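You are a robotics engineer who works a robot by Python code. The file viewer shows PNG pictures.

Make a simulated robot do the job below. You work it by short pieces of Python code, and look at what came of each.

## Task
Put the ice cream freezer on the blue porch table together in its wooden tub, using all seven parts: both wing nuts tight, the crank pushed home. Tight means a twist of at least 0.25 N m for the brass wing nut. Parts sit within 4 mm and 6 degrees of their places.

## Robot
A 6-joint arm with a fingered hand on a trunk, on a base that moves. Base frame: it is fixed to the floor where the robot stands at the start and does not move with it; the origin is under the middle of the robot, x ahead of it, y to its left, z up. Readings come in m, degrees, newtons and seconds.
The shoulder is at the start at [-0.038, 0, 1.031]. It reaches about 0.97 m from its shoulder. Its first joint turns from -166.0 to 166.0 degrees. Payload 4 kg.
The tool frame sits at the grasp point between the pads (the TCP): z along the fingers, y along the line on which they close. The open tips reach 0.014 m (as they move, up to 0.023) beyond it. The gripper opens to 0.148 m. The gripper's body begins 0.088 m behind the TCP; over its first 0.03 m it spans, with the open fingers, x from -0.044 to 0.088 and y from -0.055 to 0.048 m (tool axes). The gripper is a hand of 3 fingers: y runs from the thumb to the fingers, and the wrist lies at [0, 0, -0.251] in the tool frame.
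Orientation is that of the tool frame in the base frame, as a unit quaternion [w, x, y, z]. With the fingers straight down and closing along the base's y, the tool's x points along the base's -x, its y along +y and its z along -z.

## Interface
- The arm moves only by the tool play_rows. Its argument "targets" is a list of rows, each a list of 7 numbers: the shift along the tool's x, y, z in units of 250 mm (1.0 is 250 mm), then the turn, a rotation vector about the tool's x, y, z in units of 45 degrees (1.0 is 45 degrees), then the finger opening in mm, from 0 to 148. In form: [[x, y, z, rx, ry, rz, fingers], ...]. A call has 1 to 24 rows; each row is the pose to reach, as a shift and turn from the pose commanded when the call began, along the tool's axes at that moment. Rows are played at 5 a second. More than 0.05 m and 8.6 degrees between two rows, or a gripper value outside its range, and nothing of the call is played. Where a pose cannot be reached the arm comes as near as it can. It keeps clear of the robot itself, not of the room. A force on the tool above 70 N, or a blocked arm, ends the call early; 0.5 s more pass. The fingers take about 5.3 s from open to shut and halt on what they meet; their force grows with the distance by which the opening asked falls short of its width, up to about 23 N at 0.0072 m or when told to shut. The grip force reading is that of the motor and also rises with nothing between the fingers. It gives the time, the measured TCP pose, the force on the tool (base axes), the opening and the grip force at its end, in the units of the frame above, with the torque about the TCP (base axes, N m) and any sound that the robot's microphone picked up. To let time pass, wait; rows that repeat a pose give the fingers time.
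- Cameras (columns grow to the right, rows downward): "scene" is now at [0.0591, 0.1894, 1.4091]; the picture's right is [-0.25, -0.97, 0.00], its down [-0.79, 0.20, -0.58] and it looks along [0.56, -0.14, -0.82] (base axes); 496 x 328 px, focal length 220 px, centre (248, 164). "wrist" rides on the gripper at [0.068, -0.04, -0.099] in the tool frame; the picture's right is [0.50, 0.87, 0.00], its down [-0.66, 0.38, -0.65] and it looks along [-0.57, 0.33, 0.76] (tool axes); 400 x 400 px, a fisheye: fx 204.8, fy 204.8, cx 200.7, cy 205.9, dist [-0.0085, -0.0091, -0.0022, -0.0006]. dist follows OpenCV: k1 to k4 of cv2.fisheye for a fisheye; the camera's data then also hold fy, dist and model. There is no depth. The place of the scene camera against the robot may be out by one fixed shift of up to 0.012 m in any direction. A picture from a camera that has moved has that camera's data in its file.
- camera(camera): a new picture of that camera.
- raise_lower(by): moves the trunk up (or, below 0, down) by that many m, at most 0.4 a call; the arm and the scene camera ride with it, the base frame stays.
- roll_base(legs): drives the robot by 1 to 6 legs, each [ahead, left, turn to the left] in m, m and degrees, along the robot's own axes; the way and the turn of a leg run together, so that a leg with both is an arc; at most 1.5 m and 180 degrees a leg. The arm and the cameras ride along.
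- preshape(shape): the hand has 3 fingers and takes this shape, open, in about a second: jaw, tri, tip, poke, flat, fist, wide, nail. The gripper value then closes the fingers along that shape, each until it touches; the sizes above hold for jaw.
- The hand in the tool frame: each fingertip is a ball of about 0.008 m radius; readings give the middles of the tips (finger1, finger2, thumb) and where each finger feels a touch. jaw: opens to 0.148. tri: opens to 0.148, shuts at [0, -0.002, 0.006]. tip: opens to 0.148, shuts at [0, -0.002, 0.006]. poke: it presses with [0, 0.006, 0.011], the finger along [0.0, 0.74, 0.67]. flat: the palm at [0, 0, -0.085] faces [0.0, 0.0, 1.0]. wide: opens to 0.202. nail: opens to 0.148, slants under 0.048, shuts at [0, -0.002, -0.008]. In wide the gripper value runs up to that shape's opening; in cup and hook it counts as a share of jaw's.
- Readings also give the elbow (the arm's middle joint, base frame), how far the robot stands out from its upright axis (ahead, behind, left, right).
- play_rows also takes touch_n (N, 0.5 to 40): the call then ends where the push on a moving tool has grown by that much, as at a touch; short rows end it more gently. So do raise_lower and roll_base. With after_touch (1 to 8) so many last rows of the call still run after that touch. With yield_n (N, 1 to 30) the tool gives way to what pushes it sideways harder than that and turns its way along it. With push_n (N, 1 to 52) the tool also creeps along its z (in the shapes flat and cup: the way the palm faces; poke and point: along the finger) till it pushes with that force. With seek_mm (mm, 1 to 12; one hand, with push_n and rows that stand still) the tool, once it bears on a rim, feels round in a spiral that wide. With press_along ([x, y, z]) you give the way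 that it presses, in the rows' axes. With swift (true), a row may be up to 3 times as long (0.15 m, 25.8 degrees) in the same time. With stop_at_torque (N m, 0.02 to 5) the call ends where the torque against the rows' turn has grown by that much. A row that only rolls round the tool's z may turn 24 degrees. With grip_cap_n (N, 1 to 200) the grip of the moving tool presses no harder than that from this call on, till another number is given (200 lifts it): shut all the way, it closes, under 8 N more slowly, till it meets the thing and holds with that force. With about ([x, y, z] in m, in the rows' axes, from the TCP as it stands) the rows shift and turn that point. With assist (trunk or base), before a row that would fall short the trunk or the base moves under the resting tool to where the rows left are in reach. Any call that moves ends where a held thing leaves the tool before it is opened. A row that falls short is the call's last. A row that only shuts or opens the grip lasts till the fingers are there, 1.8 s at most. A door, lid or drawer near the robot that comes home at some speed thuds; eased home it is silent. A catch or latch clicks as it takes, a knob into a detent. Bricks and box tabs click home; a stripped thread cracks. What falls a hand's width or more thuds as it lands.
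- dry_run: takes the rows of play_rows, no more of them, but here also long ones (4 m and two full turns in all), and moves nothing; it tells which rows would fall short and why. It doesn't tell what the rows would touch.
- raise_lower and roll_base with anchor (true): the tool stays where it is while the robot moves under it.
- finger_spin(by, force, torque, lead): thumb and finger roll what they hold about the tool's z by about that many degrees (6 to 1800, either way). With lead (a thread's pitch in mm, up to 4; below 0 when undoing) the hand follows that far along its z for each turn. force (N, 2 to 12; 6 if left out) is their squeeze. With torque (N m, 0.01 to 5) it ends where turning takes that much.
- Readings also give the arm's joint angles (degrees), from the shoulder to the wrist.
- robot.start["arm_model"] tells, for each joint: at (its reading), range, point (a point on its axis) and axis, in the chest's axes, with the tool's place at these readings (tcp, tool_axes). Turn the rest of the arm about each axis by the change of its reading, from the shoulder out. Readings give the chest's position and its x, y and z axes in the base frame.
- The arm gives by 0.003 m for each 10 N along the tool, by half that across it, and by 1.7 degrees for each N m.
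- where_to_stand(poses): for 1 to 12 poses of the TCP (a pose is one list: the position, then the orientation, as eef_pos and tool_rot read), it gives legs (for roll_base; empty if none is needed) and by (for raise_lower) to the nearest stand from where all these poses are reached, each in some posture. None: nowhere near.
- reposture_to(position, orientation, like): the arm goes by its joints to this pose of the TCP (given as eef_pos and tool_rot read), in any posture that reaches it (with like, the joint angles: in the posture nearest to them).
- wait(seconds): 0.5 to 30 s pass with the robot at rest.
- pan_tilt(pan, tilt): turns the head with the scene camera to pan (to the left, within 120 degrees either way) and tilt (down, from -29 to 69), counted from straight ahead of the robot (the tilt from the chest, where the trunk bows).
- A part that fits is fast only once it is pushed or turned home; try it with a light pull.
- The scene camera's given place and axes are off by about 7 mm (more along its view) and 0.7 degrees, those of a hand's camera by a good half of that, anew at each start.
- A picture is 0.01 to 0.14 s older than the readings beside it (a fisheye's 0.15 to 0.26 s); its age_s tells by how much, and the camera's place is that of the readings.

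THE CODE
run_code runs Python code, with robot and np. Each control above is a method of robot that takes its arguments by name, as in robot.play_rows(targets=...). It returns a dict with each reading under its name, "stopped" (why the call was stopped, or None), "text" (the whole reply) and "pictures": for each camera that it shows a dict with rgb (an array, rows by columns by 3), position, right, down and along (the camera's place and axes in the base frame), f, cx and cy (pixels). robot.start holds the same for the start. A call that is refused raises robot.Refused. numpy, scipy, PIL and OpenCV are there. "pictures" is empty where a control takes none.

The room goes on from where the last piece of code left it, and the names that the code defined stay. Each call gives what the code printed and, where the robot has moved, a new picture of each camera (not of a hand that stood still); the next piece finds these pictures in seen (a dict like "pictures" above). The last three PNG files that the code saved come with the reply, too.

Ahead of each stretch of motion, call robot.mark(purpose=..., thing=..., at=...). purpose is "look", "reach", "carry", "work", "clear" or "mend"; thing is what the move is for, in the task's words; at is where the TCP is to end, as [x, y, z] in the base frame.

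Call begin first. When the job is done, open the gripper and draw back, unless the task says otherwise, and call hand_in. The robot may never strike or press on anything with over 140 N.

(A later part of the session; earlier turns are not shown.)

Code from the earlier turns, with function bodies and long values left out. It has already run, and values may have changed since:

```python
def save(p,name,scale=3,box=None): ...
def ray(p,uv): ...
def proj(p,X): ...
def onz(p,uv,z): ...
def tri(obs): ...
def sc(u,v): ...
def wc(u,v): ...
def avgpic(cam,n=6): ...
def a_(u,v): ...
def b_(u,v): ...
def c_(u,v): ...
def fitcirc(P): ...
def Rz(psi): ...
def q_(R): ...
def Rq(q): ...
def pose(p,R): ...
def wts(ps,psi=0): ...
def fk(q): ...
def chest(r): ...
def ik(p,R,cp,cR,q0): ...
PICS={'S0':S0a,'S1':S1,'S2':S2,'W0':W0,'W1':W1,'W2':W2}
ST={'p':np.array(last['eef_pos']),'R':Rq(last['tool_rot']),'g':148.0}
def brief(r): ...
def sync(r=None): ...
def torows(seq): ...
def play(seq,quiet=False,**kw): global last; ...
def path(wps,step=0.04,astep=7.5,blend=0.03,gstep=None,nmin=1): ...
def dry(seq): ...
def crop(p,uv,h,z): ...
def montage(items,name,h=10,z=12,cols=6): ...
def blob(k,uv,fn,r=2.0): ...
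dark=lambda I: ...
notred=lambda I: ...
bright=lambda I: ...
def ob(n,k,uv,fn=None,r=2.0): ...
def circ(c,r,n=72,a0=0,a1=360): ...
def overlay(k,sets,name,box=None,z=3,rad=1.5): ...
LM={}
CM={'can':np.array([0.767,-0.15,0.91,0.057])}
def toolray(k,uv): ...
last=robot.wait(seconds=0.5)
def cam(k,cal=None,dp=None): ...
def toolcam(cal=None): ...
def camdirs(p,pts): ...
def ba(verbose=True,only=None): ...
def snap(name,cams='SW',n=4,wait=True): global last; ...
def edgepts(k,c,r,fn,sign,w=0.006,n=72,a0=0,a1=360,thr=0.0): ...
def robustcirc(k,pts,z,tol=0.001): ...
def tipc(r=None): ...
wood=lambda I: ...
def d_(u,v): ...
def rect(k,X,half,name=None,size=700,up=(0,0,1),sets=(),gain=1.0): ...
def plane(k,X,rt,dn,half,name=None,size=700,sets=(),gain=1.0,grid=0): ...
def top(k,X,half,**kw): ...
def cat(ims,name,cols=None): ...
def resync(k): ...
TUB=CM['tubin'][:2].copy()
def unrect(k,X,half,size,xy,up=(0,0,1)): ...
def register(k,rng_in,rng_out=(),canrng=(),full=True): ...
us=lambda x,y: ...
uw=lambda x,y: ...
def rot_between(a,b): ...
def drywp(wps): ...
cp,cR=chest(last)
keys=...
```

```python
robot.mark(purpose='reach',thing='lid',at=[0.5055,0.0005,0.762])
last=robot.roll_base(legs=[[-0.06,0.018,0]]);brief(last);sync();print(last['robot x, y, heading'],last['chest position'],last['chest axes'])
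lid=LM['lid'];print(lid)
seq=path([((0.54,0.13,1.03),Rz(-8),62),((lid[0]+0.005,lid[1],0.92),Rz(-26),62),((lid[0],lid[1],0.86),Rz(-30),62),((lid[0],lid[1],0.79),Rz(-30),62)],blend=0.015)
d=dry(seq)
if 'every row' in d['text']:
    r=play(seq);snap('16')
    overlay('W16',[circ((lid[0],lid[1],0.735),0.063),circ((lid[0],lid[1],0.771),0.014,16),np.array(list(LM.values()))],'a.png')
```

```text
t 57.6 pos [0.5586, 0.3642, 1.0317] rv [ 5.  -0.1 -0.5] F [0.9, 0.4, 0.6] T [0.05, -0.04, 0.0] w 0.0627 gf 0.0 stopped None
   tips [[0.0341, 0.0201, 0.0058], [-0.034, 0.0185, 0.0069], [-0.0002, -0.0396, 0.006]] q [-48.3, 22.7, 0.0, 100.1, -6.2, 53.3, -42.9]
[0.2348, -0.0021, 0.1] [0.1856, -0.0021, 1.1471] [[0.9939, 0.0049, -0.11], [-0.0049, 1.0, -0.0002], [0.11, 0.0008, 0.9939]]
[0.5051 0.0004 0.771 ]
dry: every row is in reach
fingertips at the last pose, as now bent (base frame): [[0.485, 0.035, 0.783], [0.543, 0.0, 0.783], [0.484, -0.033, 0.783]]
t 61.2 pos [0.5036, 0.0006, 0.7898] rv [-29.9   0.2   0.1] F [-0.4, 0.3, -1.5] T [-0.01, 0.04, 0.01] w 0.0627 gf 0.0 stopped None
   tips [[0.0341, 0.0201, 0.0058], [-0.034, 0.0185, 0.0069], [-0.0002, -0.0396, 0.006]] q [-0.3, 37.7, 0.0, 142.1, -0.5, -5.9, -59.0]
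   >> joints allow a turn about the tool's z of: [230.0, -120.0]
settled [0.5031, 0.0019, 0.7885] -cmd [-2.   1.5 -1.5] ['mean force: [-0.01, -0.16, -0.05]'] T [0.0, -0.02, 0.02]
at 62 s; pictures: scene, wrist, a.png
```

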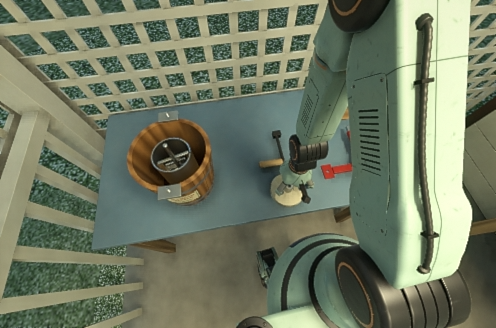

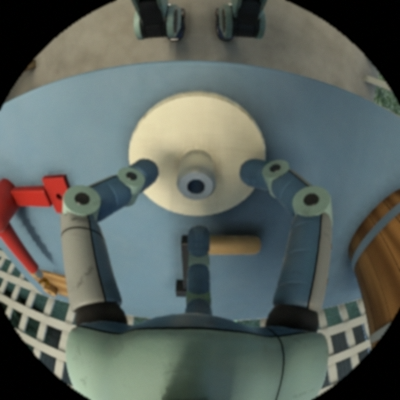

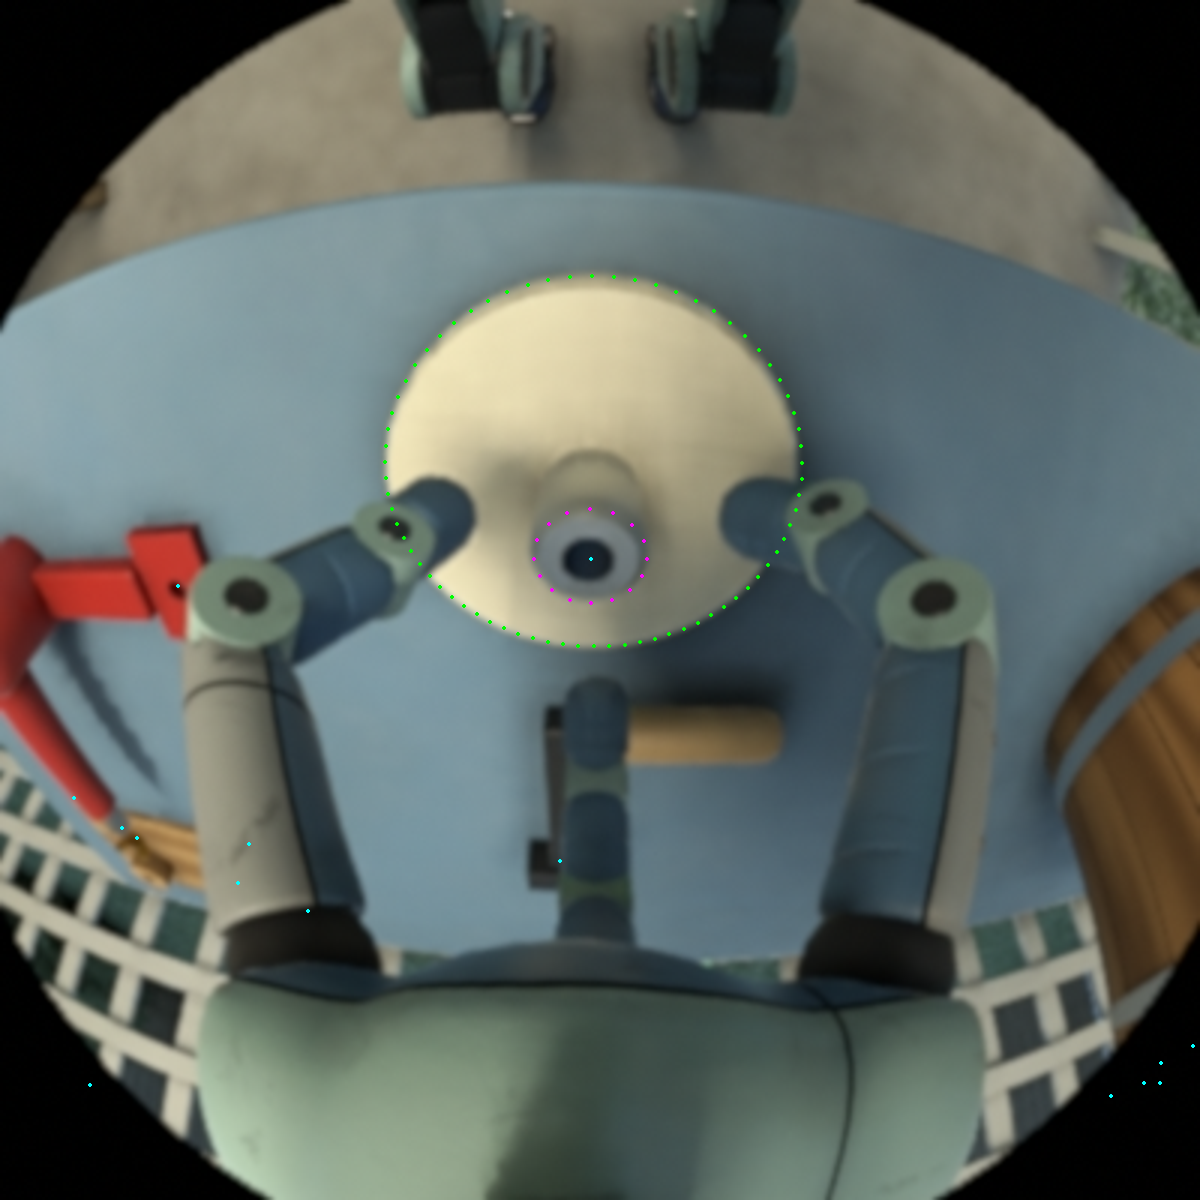

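```python
ob('lid','W16',wc(588,560));ob('holeL','W16',wc(177,589))
ba(only=['lid','holeL','holeR','tubin']);resync('W16');lid=LM['lid']
p=np.array([lid[0],lid[1],0.765]);R=ST['R']
seq=path([(p,R,44)],step=0.012)+[(p,R,g) for g in (38,32,26,16,16)]
r=play(seq);snap('17')
save(PICS['W17'],'a.png',5,(100,80,300,280))
```

```text
S [-1.4  5.9 10.5] [-0.25 -0.1  -0.02] sd [1.7 1.4 0.9] [0.12 0.13 0.08]
W [ 1.9 -0.3 -9.2] [ 0.33 -0.18 -0.11] sd [0.5 0.5 0.7] [0.1  0.11 0.09]
holeL [ 0.5451 -0.172   0.7278] [0.9 0.9 1.2] S0(0.3,-0.3) S1(-0.0,-0.4) S2(-0.2,-0.2) W0(-0.0,0.2) W1(0.1,0.2) W2(0.3,-0.2) W10(-0.2,-0.1) W16(0.0,-0.2)
holeR [ 0.5371 -0.4158  0.7278] [1.3 1.4 1.2] S0(-0.3,0.1) S1(-0.0,0.0) S2(-0.2,0.1) W1(-0.2,0.2) W2(-0.1,-0.4)
lid [0.5051 0.0001 0.771 ] [1.2 0.7 1.7] S0(0.1,-0.1) S1(-0.0,0.0) S2(0.0,-0.0) W0(0.0,-0.1) W1(0.0,0.1) W2(-0.1,-0.2) W16(0.1,0.0)
tubin [0.6193 0.3549 0.9456 0.1047] [0.6 0.6 0.9 0.3] S0(m0.0,s0.1) S1(m-0.0,s0.2) S2(m0.0,s0.1) W7(m-0.1,s0.1) W8(m0.0,s0.4) W9(m0.0,s0.2) W12(m-0.1,s0.2) W13(m0.0,s0.2) W15(m-0.0,s0.2)
['S0(-0.1,0.1)', 'S0(0.1,0.4)', 'S2(0.0,-0.1)', 'S2(0.5,-0.6)', 'S3(-0.1,0.3)', 'S3(-0.1,-0.7)', 'T(0.2,0.0)', 'T(0.7,-2.6)', 'T(0.1,0.6)']
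resync [-1.8  1.7 -1.3]
t 64.5 pos [0.5055, -0.0018, 0.7651] rv [-29.9   0.1   0.1] F [0.7, 0.7, -0.2] T [0.0, 0.02, 0.02] w 0.0315 gf 15.8 stopped None
   tips [[0.0166, 0.0101, 0.0039], [-0.0165, 0.0097, 0.0043], [0.0005, -0.0213, 0.0037]] q [0.1, 42.2, 0.0, 140.3, -0.6, -8.6, -59.4]
   >> mean force: [-0.12, 0.07, 0.14]
   >> touch: [[0.0119, 0.0079, 0.0034], [-0.012, 0.0058, 0.0035], [0.0011, -0.0159, 0.0034]]
   >> joints allow a turn about the tool's z of: [230.0, -110.0]
settled [0.5055, -0.0018, 0.7651] -cmd [ 0.4 -1.9  0.1] ['mean force: [-0.02, 0.26, -0.17]', 'touch: [[0.0126, 0.0077, 0.0044], [-0.0124, 0.0055, 0.0038], [0.0009, -0.0156, 0.0041]]'] T [0.0, -0.03, -0.01]
at 65 s; pictures: scene, wrist, a.png
```

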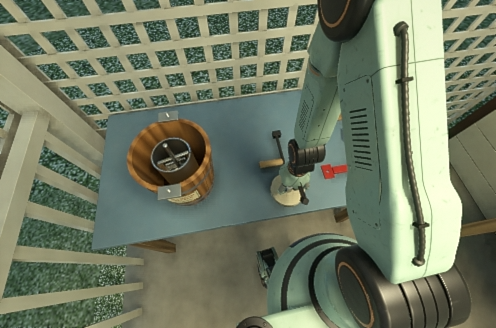

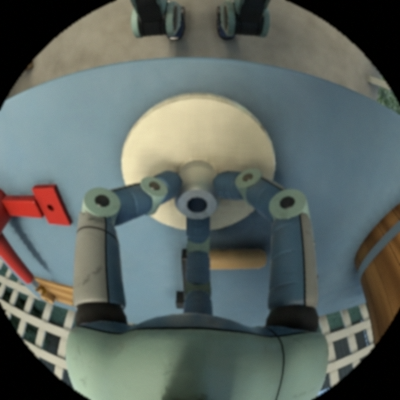

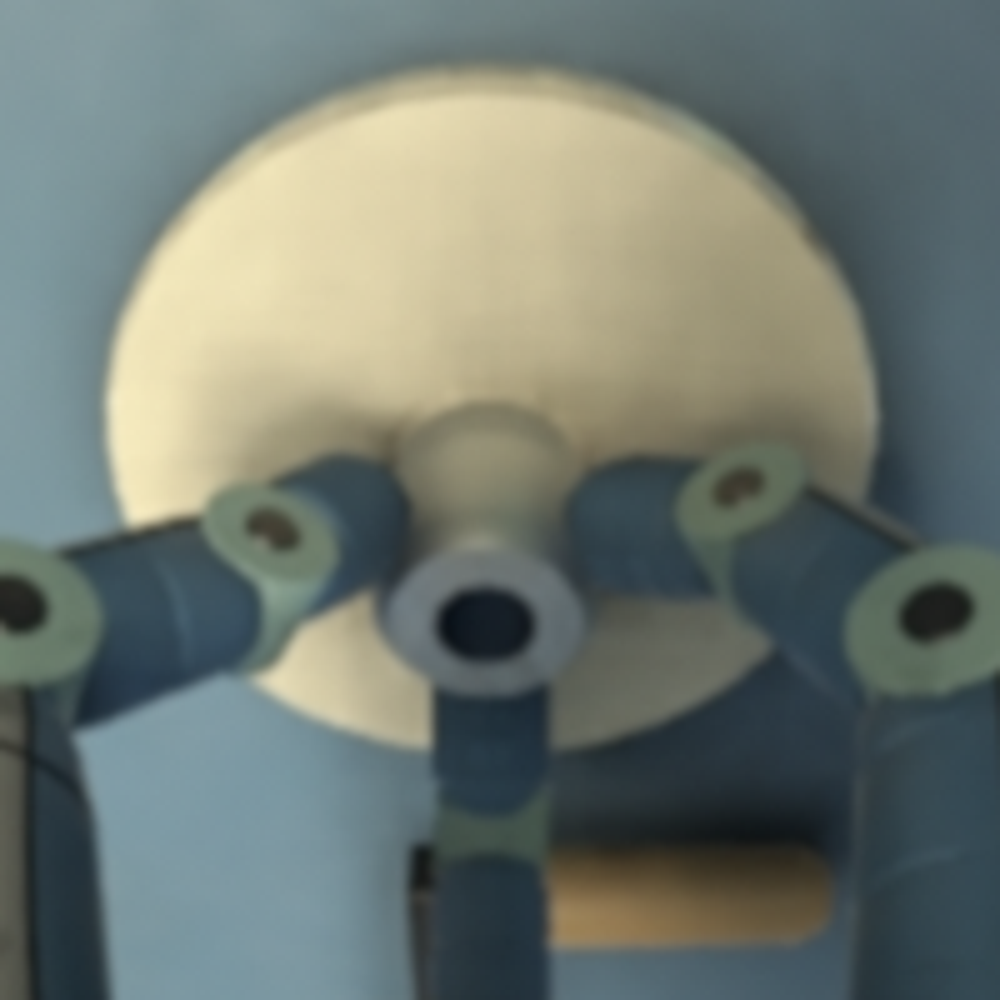

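```python
robot.mark(purpose='carry',thing='lid',at=[0.619,0.355,0.963])
TUB=CM['tubin'][:2].copy();p=ST['p']
seq=path([((p[0],p[1],0.87),Rz(-30)),((p[0]+0.006,p[1],0.92),Rz(-28)),((0.555,0.14,1.05),Rz(-12)),((*TUB,1.052),Rz(10)),((*TUB,1.034),Rz(10))],blend=0.012,step=0.036)
d=dry(seq)
if 'every row' in d['text']:
    r=play(seq);snap('18')
    z=last['eef_pos'][2]
    sets=[circ((*TUB,z-0.03),0.063),circ((*TUB,z+0.006),0.014,16),circ(CM['tubin'][:3],0.1047),np.array(list(LM.values()))]
    overlay('W18',sets,'a.png');rect('S18',(*TUB,0.97),0.14,'b.png',900,sets=sets)
```

```text
dry: every row is in reach
fingertips at the last pose, as now bent (base frame): [[0.602, 0.36, 1.031], [0.636, 0.365, 1.031], [0.625, 0.332, 1.031]]
t 69.2 pos [0.6215, 0.3531, 1.0353] rv [9.8 0.3 0.3] F [0.0, 0.1, -0.7] T [0.0, -0.02, 0.0] w 0.0312 gf 23.4 stopped None
   tips [[0.0173, 0.0092, 0.0036], [-0.0162, 0.0085, 0.0041], [0.0005, -0.0213, 0.0037]] q [-42.1, 26.9, 0.0, 91.6, -4.6, 57.0, -55.0]
   >> touch: [[0.0127, 0.0074, 0.004], [-0.0115, 0.0051, 0.0045], [0.0008, -0.0164, 0.0044]]
   >> joints allow a turn about the tool's z of: [220.0, -110.0]
settled [0.6215, 0.353, 1.0351] -cmd [ 2.2 -1.9  1.1] ['mean force: [-0.09, 0.01, -1.28]', 'touch: [[0.0129, 0.0068, 0.0032], [-0.0123, 0.0061, 0.0047], [0.0012, -0.0157, 0.0043]]'] T [0.02, 0.0, -0.02]
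at 70 s; pictures: scene, wrist, a.png, b.png
```

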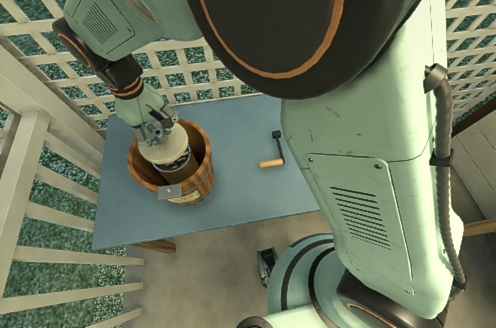

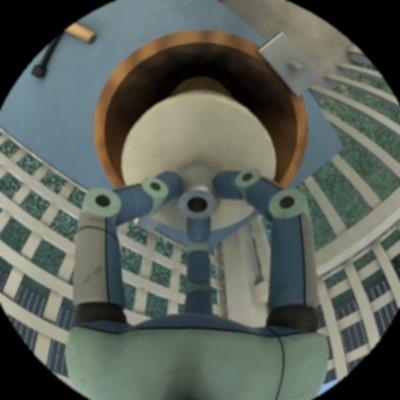

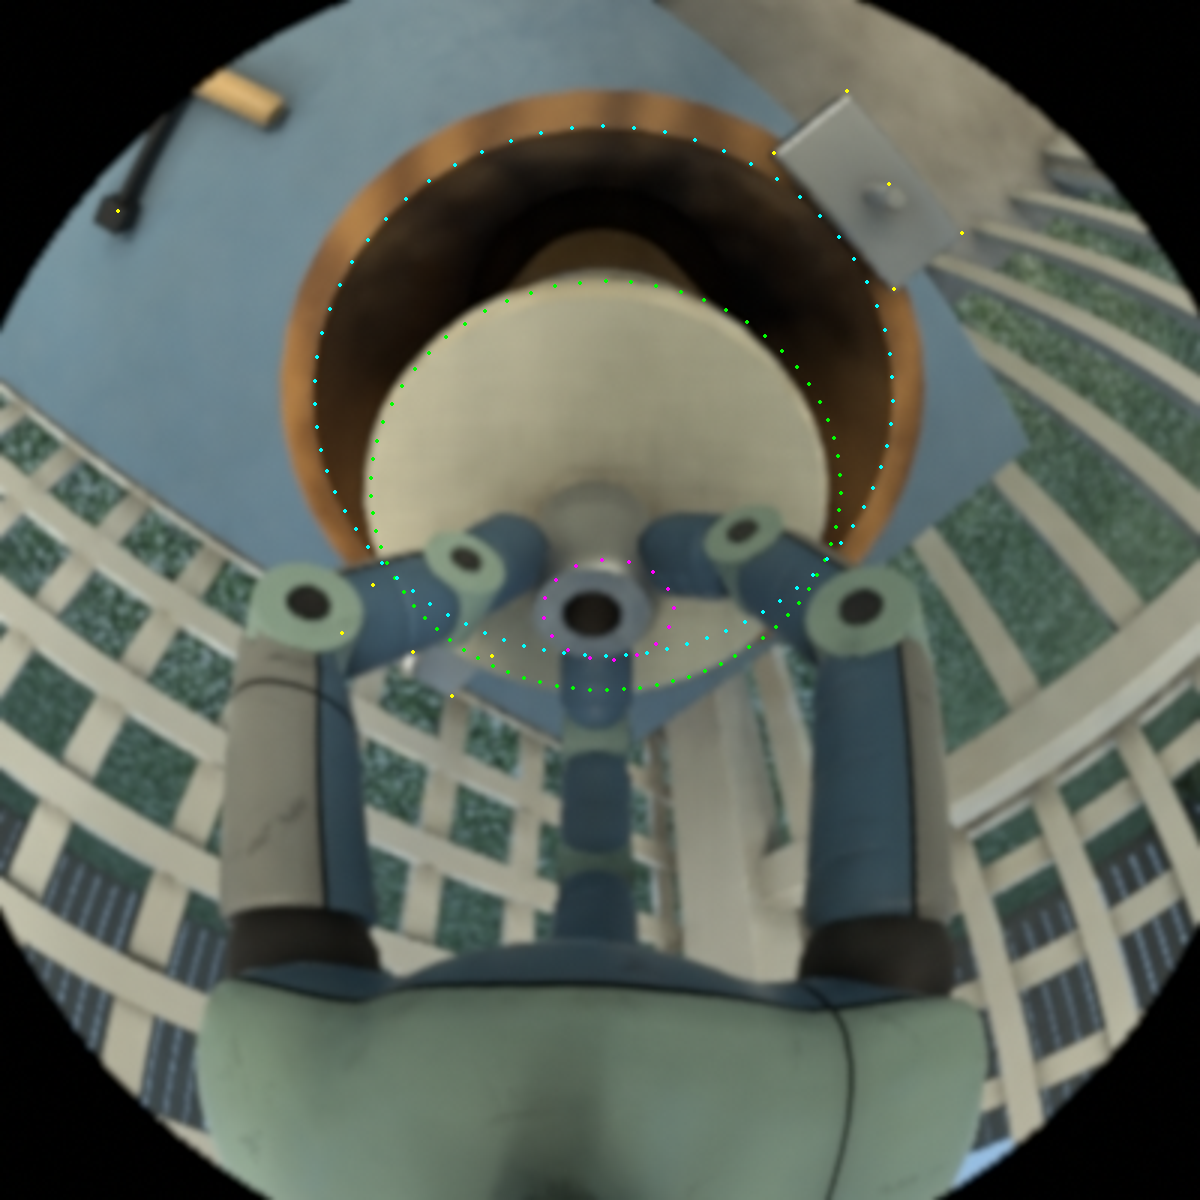

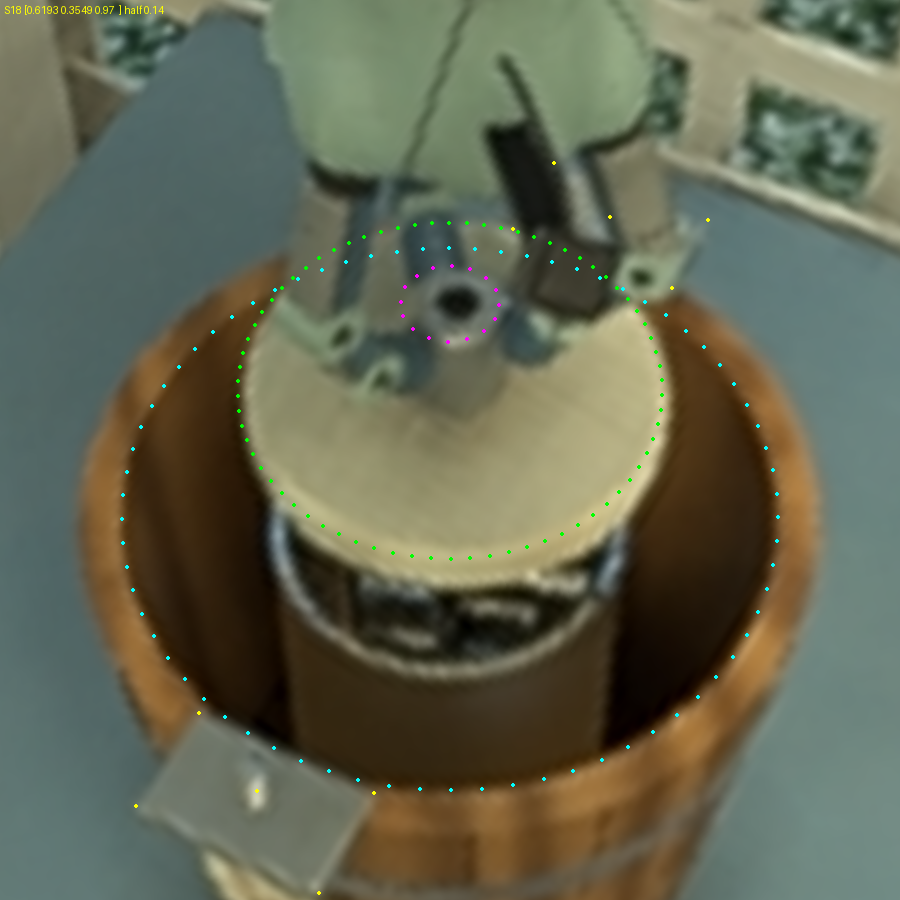

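```python
register('W18',[(120,158),(200,335)],[(120,158),(200,335)]);register('S16',[(20,160),(200,340)],[(20,160),(200,340)])
ba(only=['tubin'],verbose=False);resync('W18');TUB=CM['tubin'][:2].copy()
h=onz(cam('W18'),wc(592,614),ST['p'][2]+0.006);c=ST['p']+PICS['W18']['R'].apply(tipc()[0]);print(h,c)
pts=sum([edgepts('W18',(c[0],c[1],ST['p'][2]-0.03),0.063,bright,-1,w=0.005,n=n,a0=a,a1=b,thr=5) for a,b,n in [(0,22,6),(58,85,6),(140,170,8),(270,300,8)]],[])
for dz in (0.029,0.03,0.031,0.032): print(robustcirc('W18',pts,ST['p'][2]-dz,0.0005)[0])
print(tri([(cam('W18'),wc(592,614)),(cam('S18'),unrect('S18',(*TUB,0.97),0.14,900,(457,301)))]))
```

```text
W18 in (array([0.6202, 0.3553]), np.float64(0.10492948020421908), np.float64(0.0001457989612167018)) 34
W18 out (array([0.6204, 0.3553]), np.float64(0.11817073063591871), np.float64(0.00020862821246594234)) 34
S16 in (array([0.6189, 0.355 ]), np.float64(0.10466799375736), np.float64(0.00029043012843621993)) 56
S16 out (array([0.6185, 0.3546]), np.float64(0.11807481269703907), np.float64(0.00042589818128995865)) 49
S [-1.4  5.8 10.5] [-0.25 -0.11 -0.01] sd [1.7 1.4 0.9] [0.12 0.12 0.08]
W [ 1.9 -0.3 -9.3] [ 0.33 -0.17 -0.1 ] sd [0.5 0.5 0.7] [0.1  0.11 0.09]
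tubin [0.6194 0.355  0.9456 0.1048] [0.6 0.6 0.9 0.3] S0(m0.0,s0.1) S1(m-0.0,s0.2) S2(m0.0,s0.1) W7(m-0.1,s0.1) W8(m0.0,s0.4) W9(m0.0,s0.2) W12(m-0.0,s0.2) W13(m0.0,s0.2) W15(m-0.0,s0.2) W18(m-0.0,s0.1) S16(m-0.0,s0.1)
resync [ 1.6 -1.9  1.1]
[0.6208 0.352  1.0411] [0.6204 0.3514 1.0351]
(array([0.6211, 0.3532]), np.float64(0.062348711102010616), np.float64(0.0002462654880021572))
(array([0.6216, 0.3536]), np.float64(0.06280910081553702), np.float64(0.0002480839393456851))
(array([0.6221, 0.354 ]), np.float64(0.06326949052905378), np.float64(0.00024990239068923214))
(array([0.6226, 0.3544]), np.float64(0.06372988024257945), np.float64(0.0002517208420327697))
(array([0.6252, 0.3554, 1.035 ]), [array([-0.1,  0.5]), array([0.1, 0.1])])
at 70 s; pictures: none, as the robot has not moved
```

```python
p=ST['p']+np.array([-0.0016,0.0019,0])
r=play(path([((p[0],p[1],1.028),),((p[0],p[1],0.953),)],step=0.0045,blend=0),touch_n=5);snap('19')
z=last['eef_pos'][2]
sets=[circ((*TUB,z-0.03),0.063),circ((*TUB,z+0.006),0.014,16),circ(CM['tubin'][:3],0.1047)]
overlay('W19',sets,'a.png');rect('S19',(*TUB,0.95),0.14,'b.png',900,sets=sets)
```

```text
t 74.2 pos [0.62, 0.356, 0.9628] rv [9.8 0.4 0.2] F [-0.2, -0.3, -0.1] T [-0.03, -0.01, 0.01] w 0.0311 gf 23.4 stopped stopped in row 20: the force on the tool changed by as much as was asked; the commanded pose now lies on the row's line, as far along as the tool got
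   tips [[0.0173, 0.0092, 0.0036], [-0.0162, 0.0085, 0.0041], [0.0005, -0.0213, 0.0037]] q [-41.7, 32.9, 0.0, 94.8, -5.2, 47.8, -54.3]
   >> touch: [[0.0131, 0.0074, 0.0036], [-0.0121, 0.0059, 0.0034], [0.001, -0.0163, 0.004]]
   >> joints allow a turn about the tool's z of: [220.0, -110.0]
   >> stopped in row 20: the force on the tool changed by as much as was asked; the commanded pose now lies on the row's line, as far along as the tool got
settled [0.62, 0.3561, 0.9628] -cmd [0.  0.1 0. ] ['mean force: [-0.41, 0.05, -0.43]', 'touch: [[0.0133, 0.0071, 0.0048], [-0.0124, 0.0056, 0.0041], [0.0009, -0.0155, 0.004]]'] T [-0.03, -0.01, -0.01]
at 75 s; pictures: scene, wrist, a.png, b.png
```

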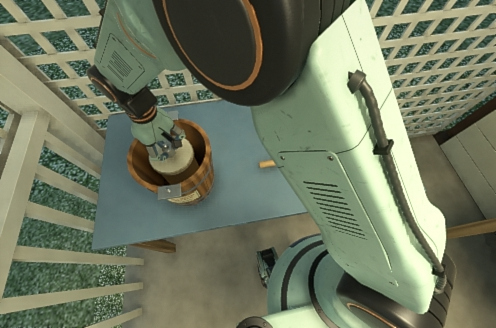

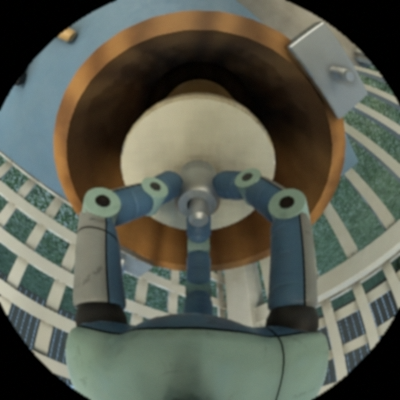

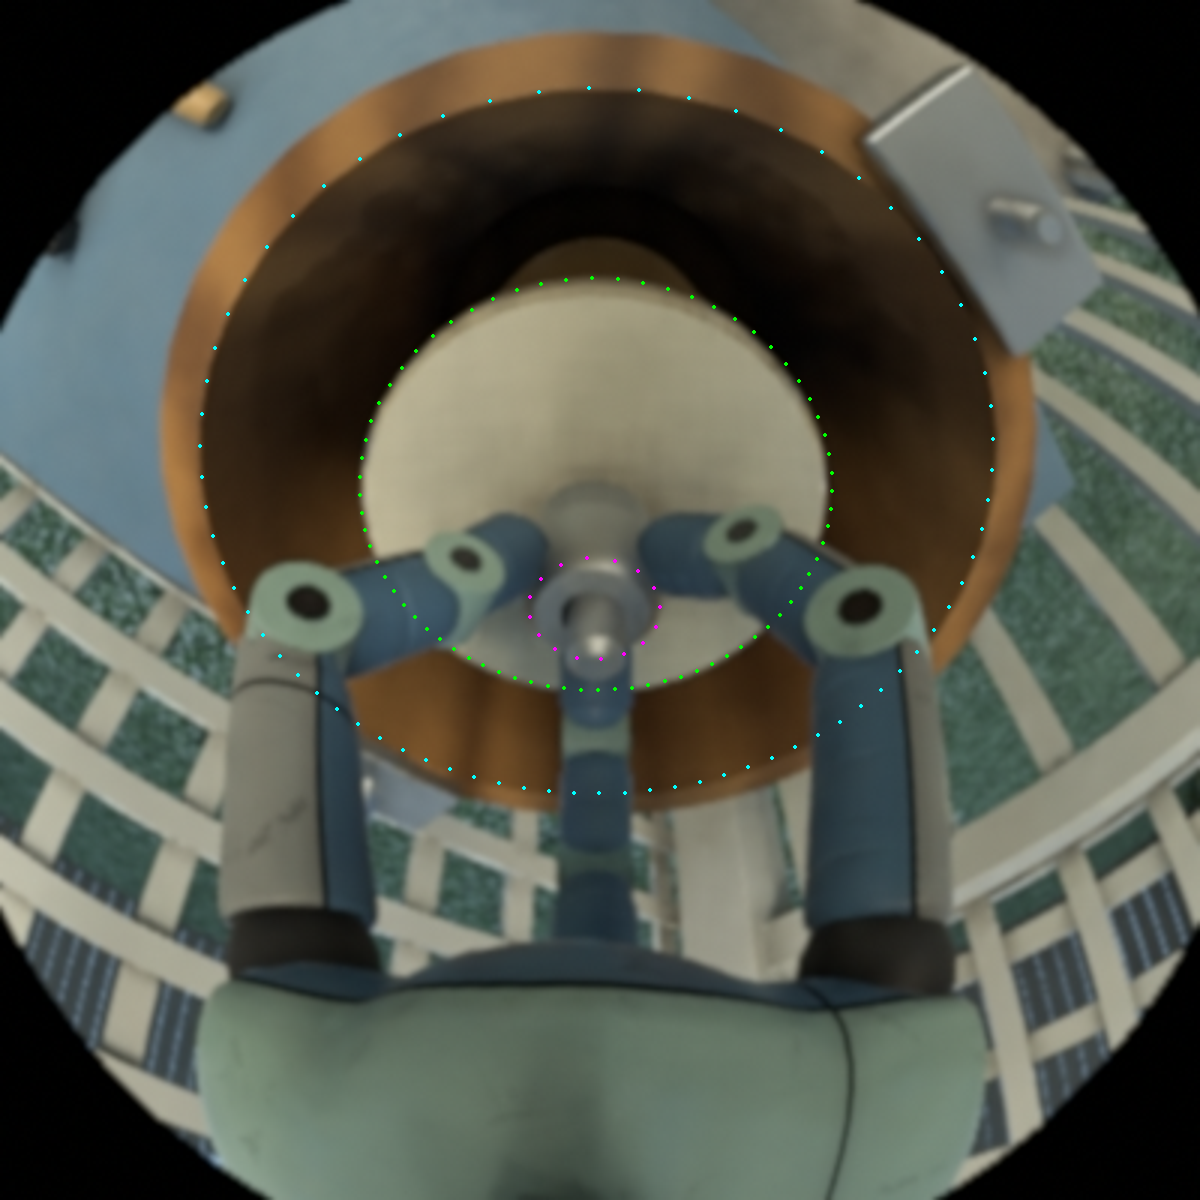

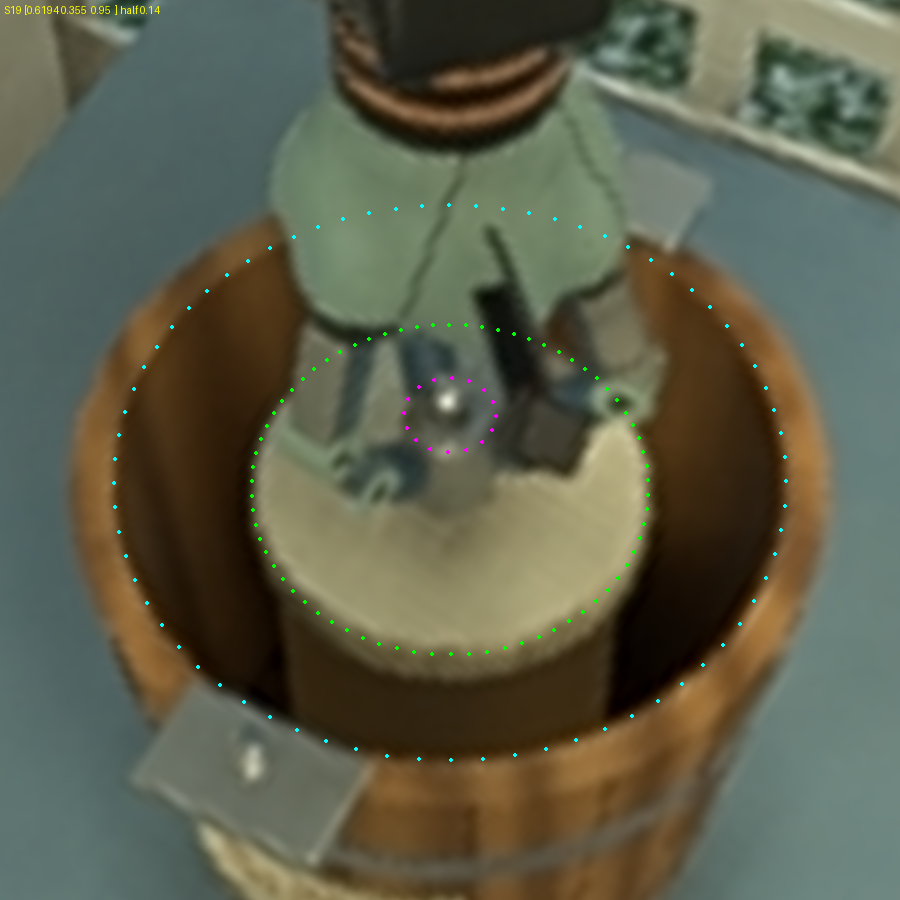

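```python
p=ST['p']+np.array([0,0,-0.002]);R=ST['R']
r=play([(p,R,16)]*3)
robot.mark(purpose='clear',thing='lid',at=[0.62,0.355,1.02])
r=play([(p,R,g) for g in (32,38,46)]+[(p+[0,0,dz],R,g) for dz,g in ((0.012,50),(0.035,55),(0.055,60))],quiet=True)
fc=(LM['holeL']+LM['holeR'])/2;v=LM['holeL']-LM['holeR'];fy=np.degrees(np.arctan2(v[1],v[0]))-90;print(fc,fy,np.linalg.norm(v))
robot.mark(purpose='reach',thing='gear frame',at=[fc[0],fc[1],0.765])
seq=path([((0.615,0.17,1.025),Rz(-18),70),((0.58,-0.12,0.95),Rz(-62),84),((fc[0],fc[1],0.87),Rz(fy-90),92),((fc[0],fc[1],0.83),Rz(fy-90),92)],blend=0.02)
d=dry(seq)
if 'every row' in d['text']:
    r=play(seq);snap('20')
    overlay('W20',[circ((fc[0],fc[1],0.767),0.028,24),np.array(list(LM.values()))],'a.png')
    save(PICS['S20'],'b.png',8,(110,95,235,215))
```

```text
t 75.3 pos [0.62, 0.356, 0.9625] rv [9.8 0.4 0.2] F [0.0, 0.2, 4.4] T [-0.04, 0.01, 0.01] w 0.0311 gf 23.4 stopped None
   tips [[0.0173, 0.0092, 0.0036], [-0.0162, 0.0085, 0.0041], [0.0005, -0.0213, 0.0037]] q [-41.7, 32.9, 0.0, 94.8, -5.2, 47.6, -54.3]
   >> mean force: [0.24, 0.48, 4.09]
   >> touch: [[0.0133, 0.0068, 0.004], [-0.0119, 0.0061, 0.0045], [0.0012, -0.0164, 0.0038]]
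   >> joints allow a turn about the tool's z of: [220.0, -110.0]
[ 0.5411 -0.2938  0.7278] -1.9066058949080542 0.2438559229481479
dry: every row is in reach
fingertips at the last pose, as now bent (base frame): [[0.563, -0.264, 0.823], [0.561, -0.329, 0.823], [0.505, -0.294, 0.823]]
t 82.8 pos [0.5427, -0.2949, 0.8272] rv [-91.5   0.1  -0.1] F [0.2, -0.6, -0.1] T [-0.02, -0.02, -0.01] w 0.0911 gf 0.1 stopped None
   tips [[0.0461, 0.0269, 0.0065], [-0.0456, 0.0275, 0.0059], [-0.0009, -0.0538, 0.0057]] q [41.7, 38.7, 0.0, 116.6, 12.0, 20.2, -50.9]
   >> joints allow a turn about the tool's z of: [220.0, -120.0]
settled [0.5427, -0.2947, 0.8273] -cmd [ 1.6 -0.9 -2.7] ['mean force: [0.15, -0.64, 0.02]'] T [0.02, 0.0, 0.01]
at 83 s; pictures: scene, wrist, a.png, b.png
```

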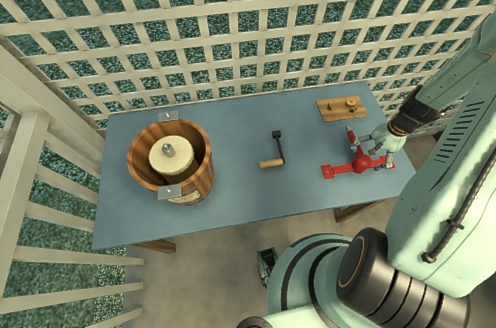

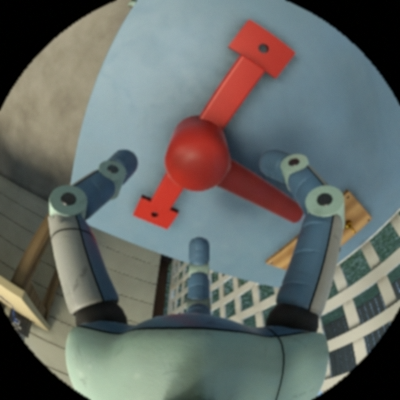

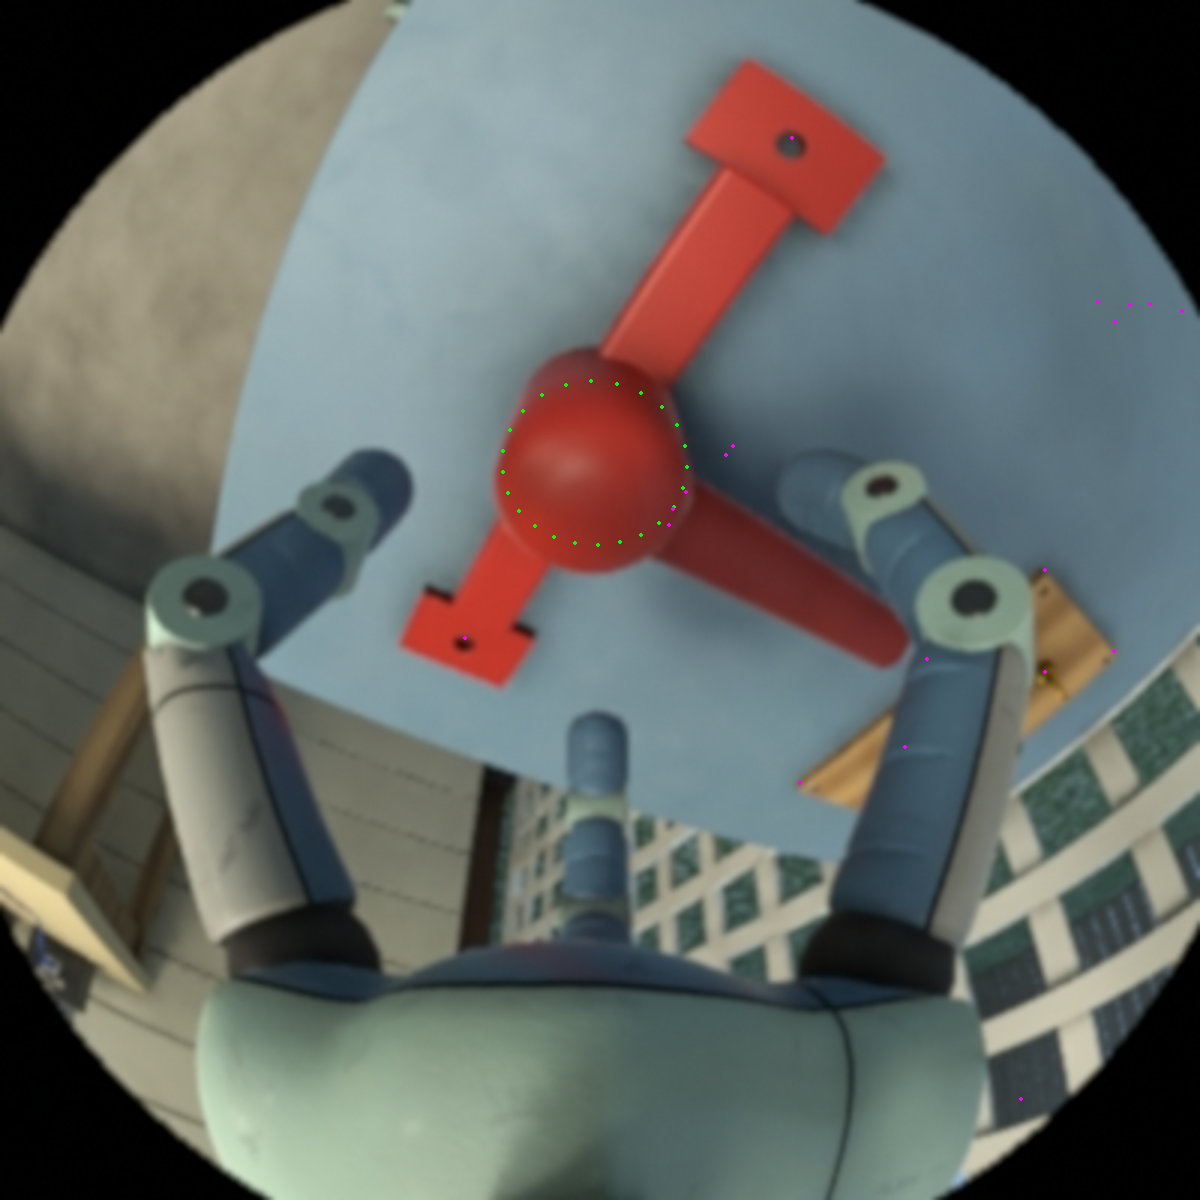

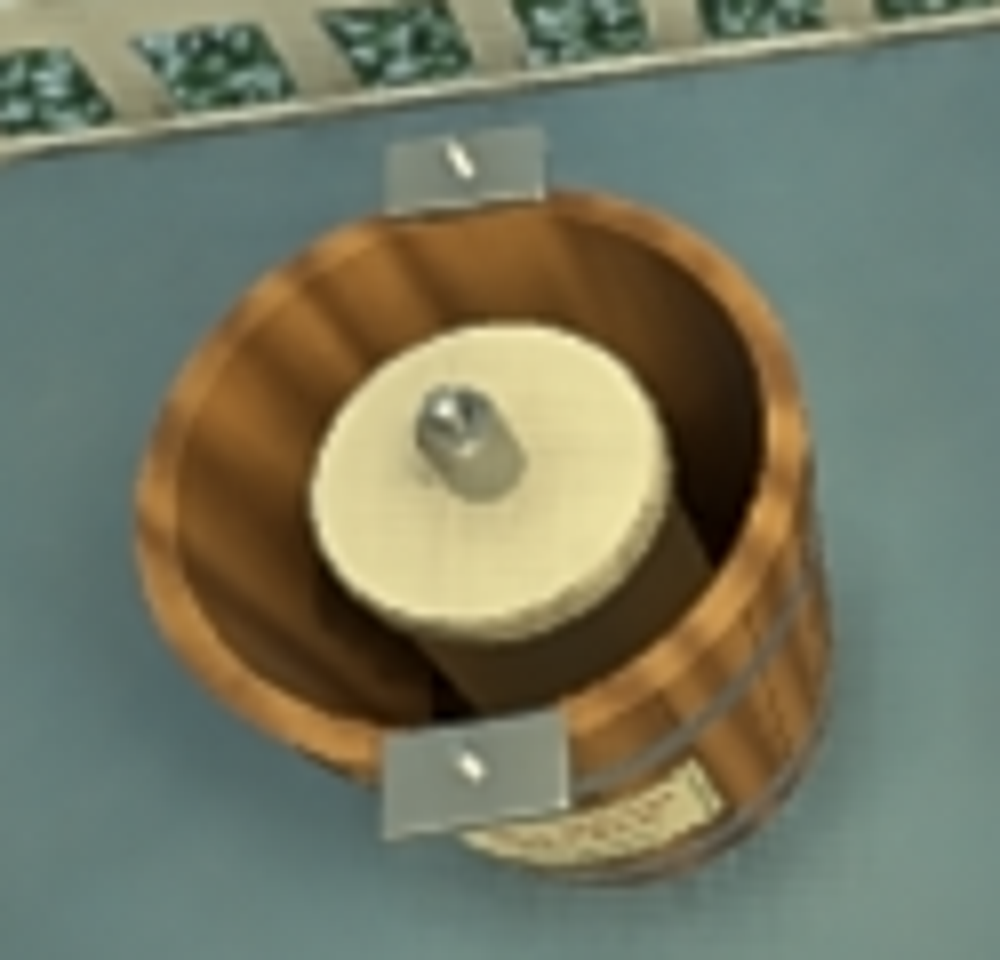

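```python
ob('holeL','W20',wc(790.5,145.5));ob('holeR','W20',wc(463.5,643.5));ob('bFR','W20',wc(797,788));ob('bFL','W20',wc(1042,571));ob('bBL','W20',wc(1116,655));ob('nutA','W20',wc(1046,673))
ba(only=['holeL','holeR','nutA','nutB','bFR','bFL','bBL','shaft']);resync('W20')
fc=(LM['holeL']+LM['holeR'])/2;v=LM['holeL']-LM['holeR'];fy=np.degrees(np.arctan2(v[1],v[0]))-90;print(fc,fy,np.linalg.norm(v))
def sphere(c,r):
    return np.vstack([circ((c[0],c[1],c[2]+r*np.sin(a)),r*np.cos(a),24) for a in np.radians([0,30,60])])
sets=[sphere((fc[0],fc[1],0.77),0.029),circ((fc[0],fc[1],0.722),0.029,24)]
cat([top('W20',LM['holeL'],0.04,grid=0.005,size=500),top('W20',LM['holeR'],0.04,grid=0.005,size=500)]+[rect(k,(fc[0],fc[1],0.76),0.06,size=500,sets=sets) for k in ['W20','S0','W0','W16']],'a.png',3)
```

```text
S [-2.1  5.9 10.5] [-0.24 -0.03 -0.01] sd [1.6 1.3 0.9] [0.11 0.12 0.08]
W [ 2.  -0.3 -9.3] [ 0.38 -0.23 -0.14] sd [0.5 0.5 0.6] [0.09 0.1  0.09]
holeL [ 0.5454 -0.1731  0.7276] [0.7 0.7 1.1] S0(0.4,-0.3) S1(0.0,-0.4) S2(-0.1,-0.3) W0(-0.2,0.2) W1(-0.0,0.3) W2(0.2,-0.1) W10(-0.4,-0.2) W16(-0.0,-0.1) W20(0.0,-0.3)
holeR [ 0.5371 -0.4172  0.7277] [0.9 1.2 1.2] S0(-0.2,0.0) S1(0.1,-0.0) S2(-0.1,0.0) W1(-0.3,0.2) W2(-0.3,-0.5) W20(0.1,-0.3)
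shaft [ 0.703  -0.3002  0.7666] [1.2 1.8 2.8] S0(0.8,-0.2) S1(0.4,-0.8) S2(0.4,-0.6) W2(-0.0,-0.5) W3(1.0,-0.0) W4(0.0,-0.2)
bFR [ 0.763  -0.4387  0.7253] [1.2 1.3 1.8] S0(0.1,0.4) S1(0.3,-0.2) S2(0.1,0.2) W2(-0.8,-0.1) W3(0.0,-0.4) W4(-0.1,0.5) W10(0.1,-0.1) W20(0.5,-0.5)
bBL [ 0.8884 -0.2447  0.7265] [1.6 1.1 1.9] S0(-0.3,-0.5) S1(-0.6,0.3) W0(0.4,0.4) W1(0.0,0.2) W2(-0.1,0.6) W3(-0.2,0.3) W10(0.2,-0.6) W20(-0.6,-0.0)
bFL [ 0.7672 -0.2407  0.7267] [1.4 1.  1.7] S0(-0.1,0.1) S1(0.4,0.5) S2(-0.1,0.1) W0(-0.2,0.0) W1(0.4,-0.5) W2(0.5,0.0) W10(-0.3,-0.0) W20(0.4,0.3)
nutB [ 0.7965 -0.3765  0.73  ] [1.4 1.4 2.8] W10(0.0,-0.0) W3(-0.8,0.7) W2(0.7,-0.1) S2(-0.4,0.3) S0(-0.4,0.5)
nutA [ 0.8311 -0.2834  0.7333] [1.5 1.2 2. ] W10(-0.1,0.0) W3(0.6,-1.2) W2(-0.7,1.6) S2(-0.1,0.3) S0(-0.1,-0.3) W20(-0.5,0.5)
['S0(-0.1,0.1)', 'S0(0.0,0.5)', 'S2(-0.1,-0.1)', 'S2(0.4,-0.5)', 'S3(-0.1,0.4)', 'S3(-0.2,-0.7)', 'T(0.2,0.3)', 'T(0.8,-2.5)', 'T(0.3,0.8)']
resync [ 1.6 -0.2 -2.9]
[ 0.5413 -0.2951  0.7276] -1.9545343897307532 0.24425577030192952
at 83 s; pictures: a.png
```

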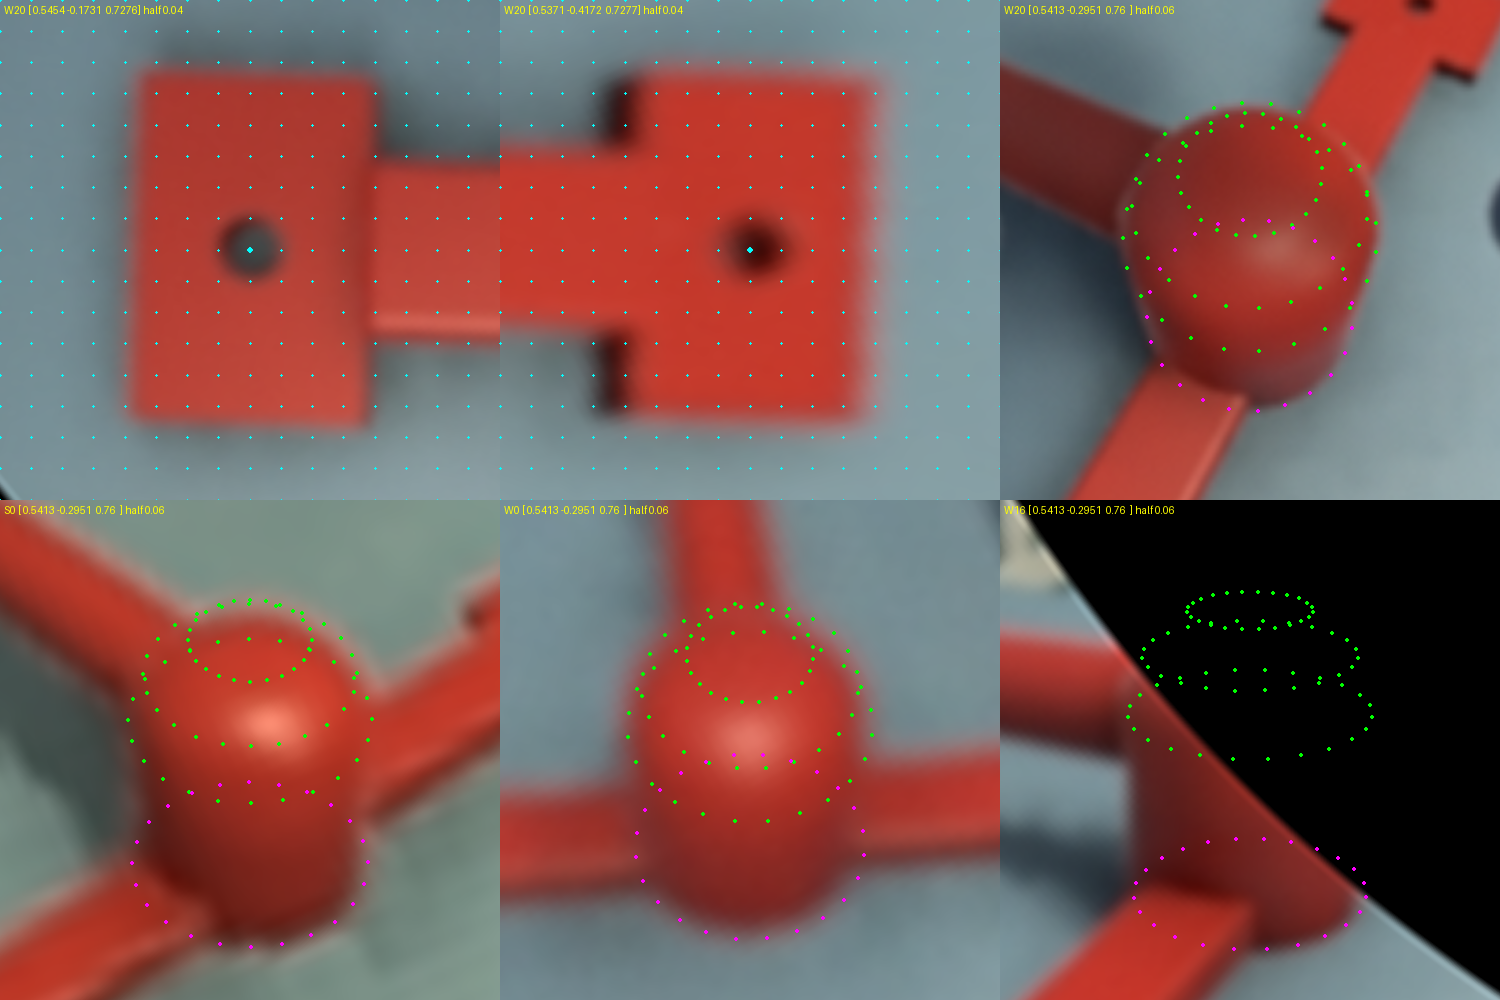

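```python
p=np.array([fc[0],fc[1]-0.0003,0.762]);R=ST['R']
seq=path([(p+[0,0,0.03],R,86),(p,R,76)],step=0.016,blend=0)+[(p,R,g) for g in (70,64,58,42,42,42)]
r=play(seq);snap('21')
overlay('W21',[np.array(list(LM.values()))],'a.png')
```

```text
t 86.7 pos [0.5426, -0.2969, 0.7629] rv [-91.5   0.1  -0.2] F [-1.3, 0.1, 0.8] T [0.01, 0.0, 0.08] w 0.0555 gf 22.8 stopped None
   tips [[0.0293, 0.0168, 0.005], [-0.0271, 0.0165, 0.0042], [-0.0003, -0.0344, 0.0054]] q [41.2, 48.0, 0.0, 113.7, 16.9, 14.0, -55.7]
   >> mean force: [-0.51, -0.08, -0.11]
   >> touch: [[0.0253, 0.0144, 0.0045], [-0.0232, 0.0136, 0.0045], [0.0005, -0.0303, 0.005]]
   >> joints allow a turn about the tool's z of: [230.0, -110.0]
settled [0.5426, -0.2969, 0.7629] -cmd [ 1.3 -1.5  0.9] ['mean force: [-0.37, -0.39, -0.2]', 'touch: [[0.0246, 0.0147, 0.0045], [-0.0232, 0.0127, 0.0038], [0.0015, -0.0302, 0.0054]]'] T [-0.03, 0.03, 0.04]
at 87 s; pictures: scene, wrist, a.png
```

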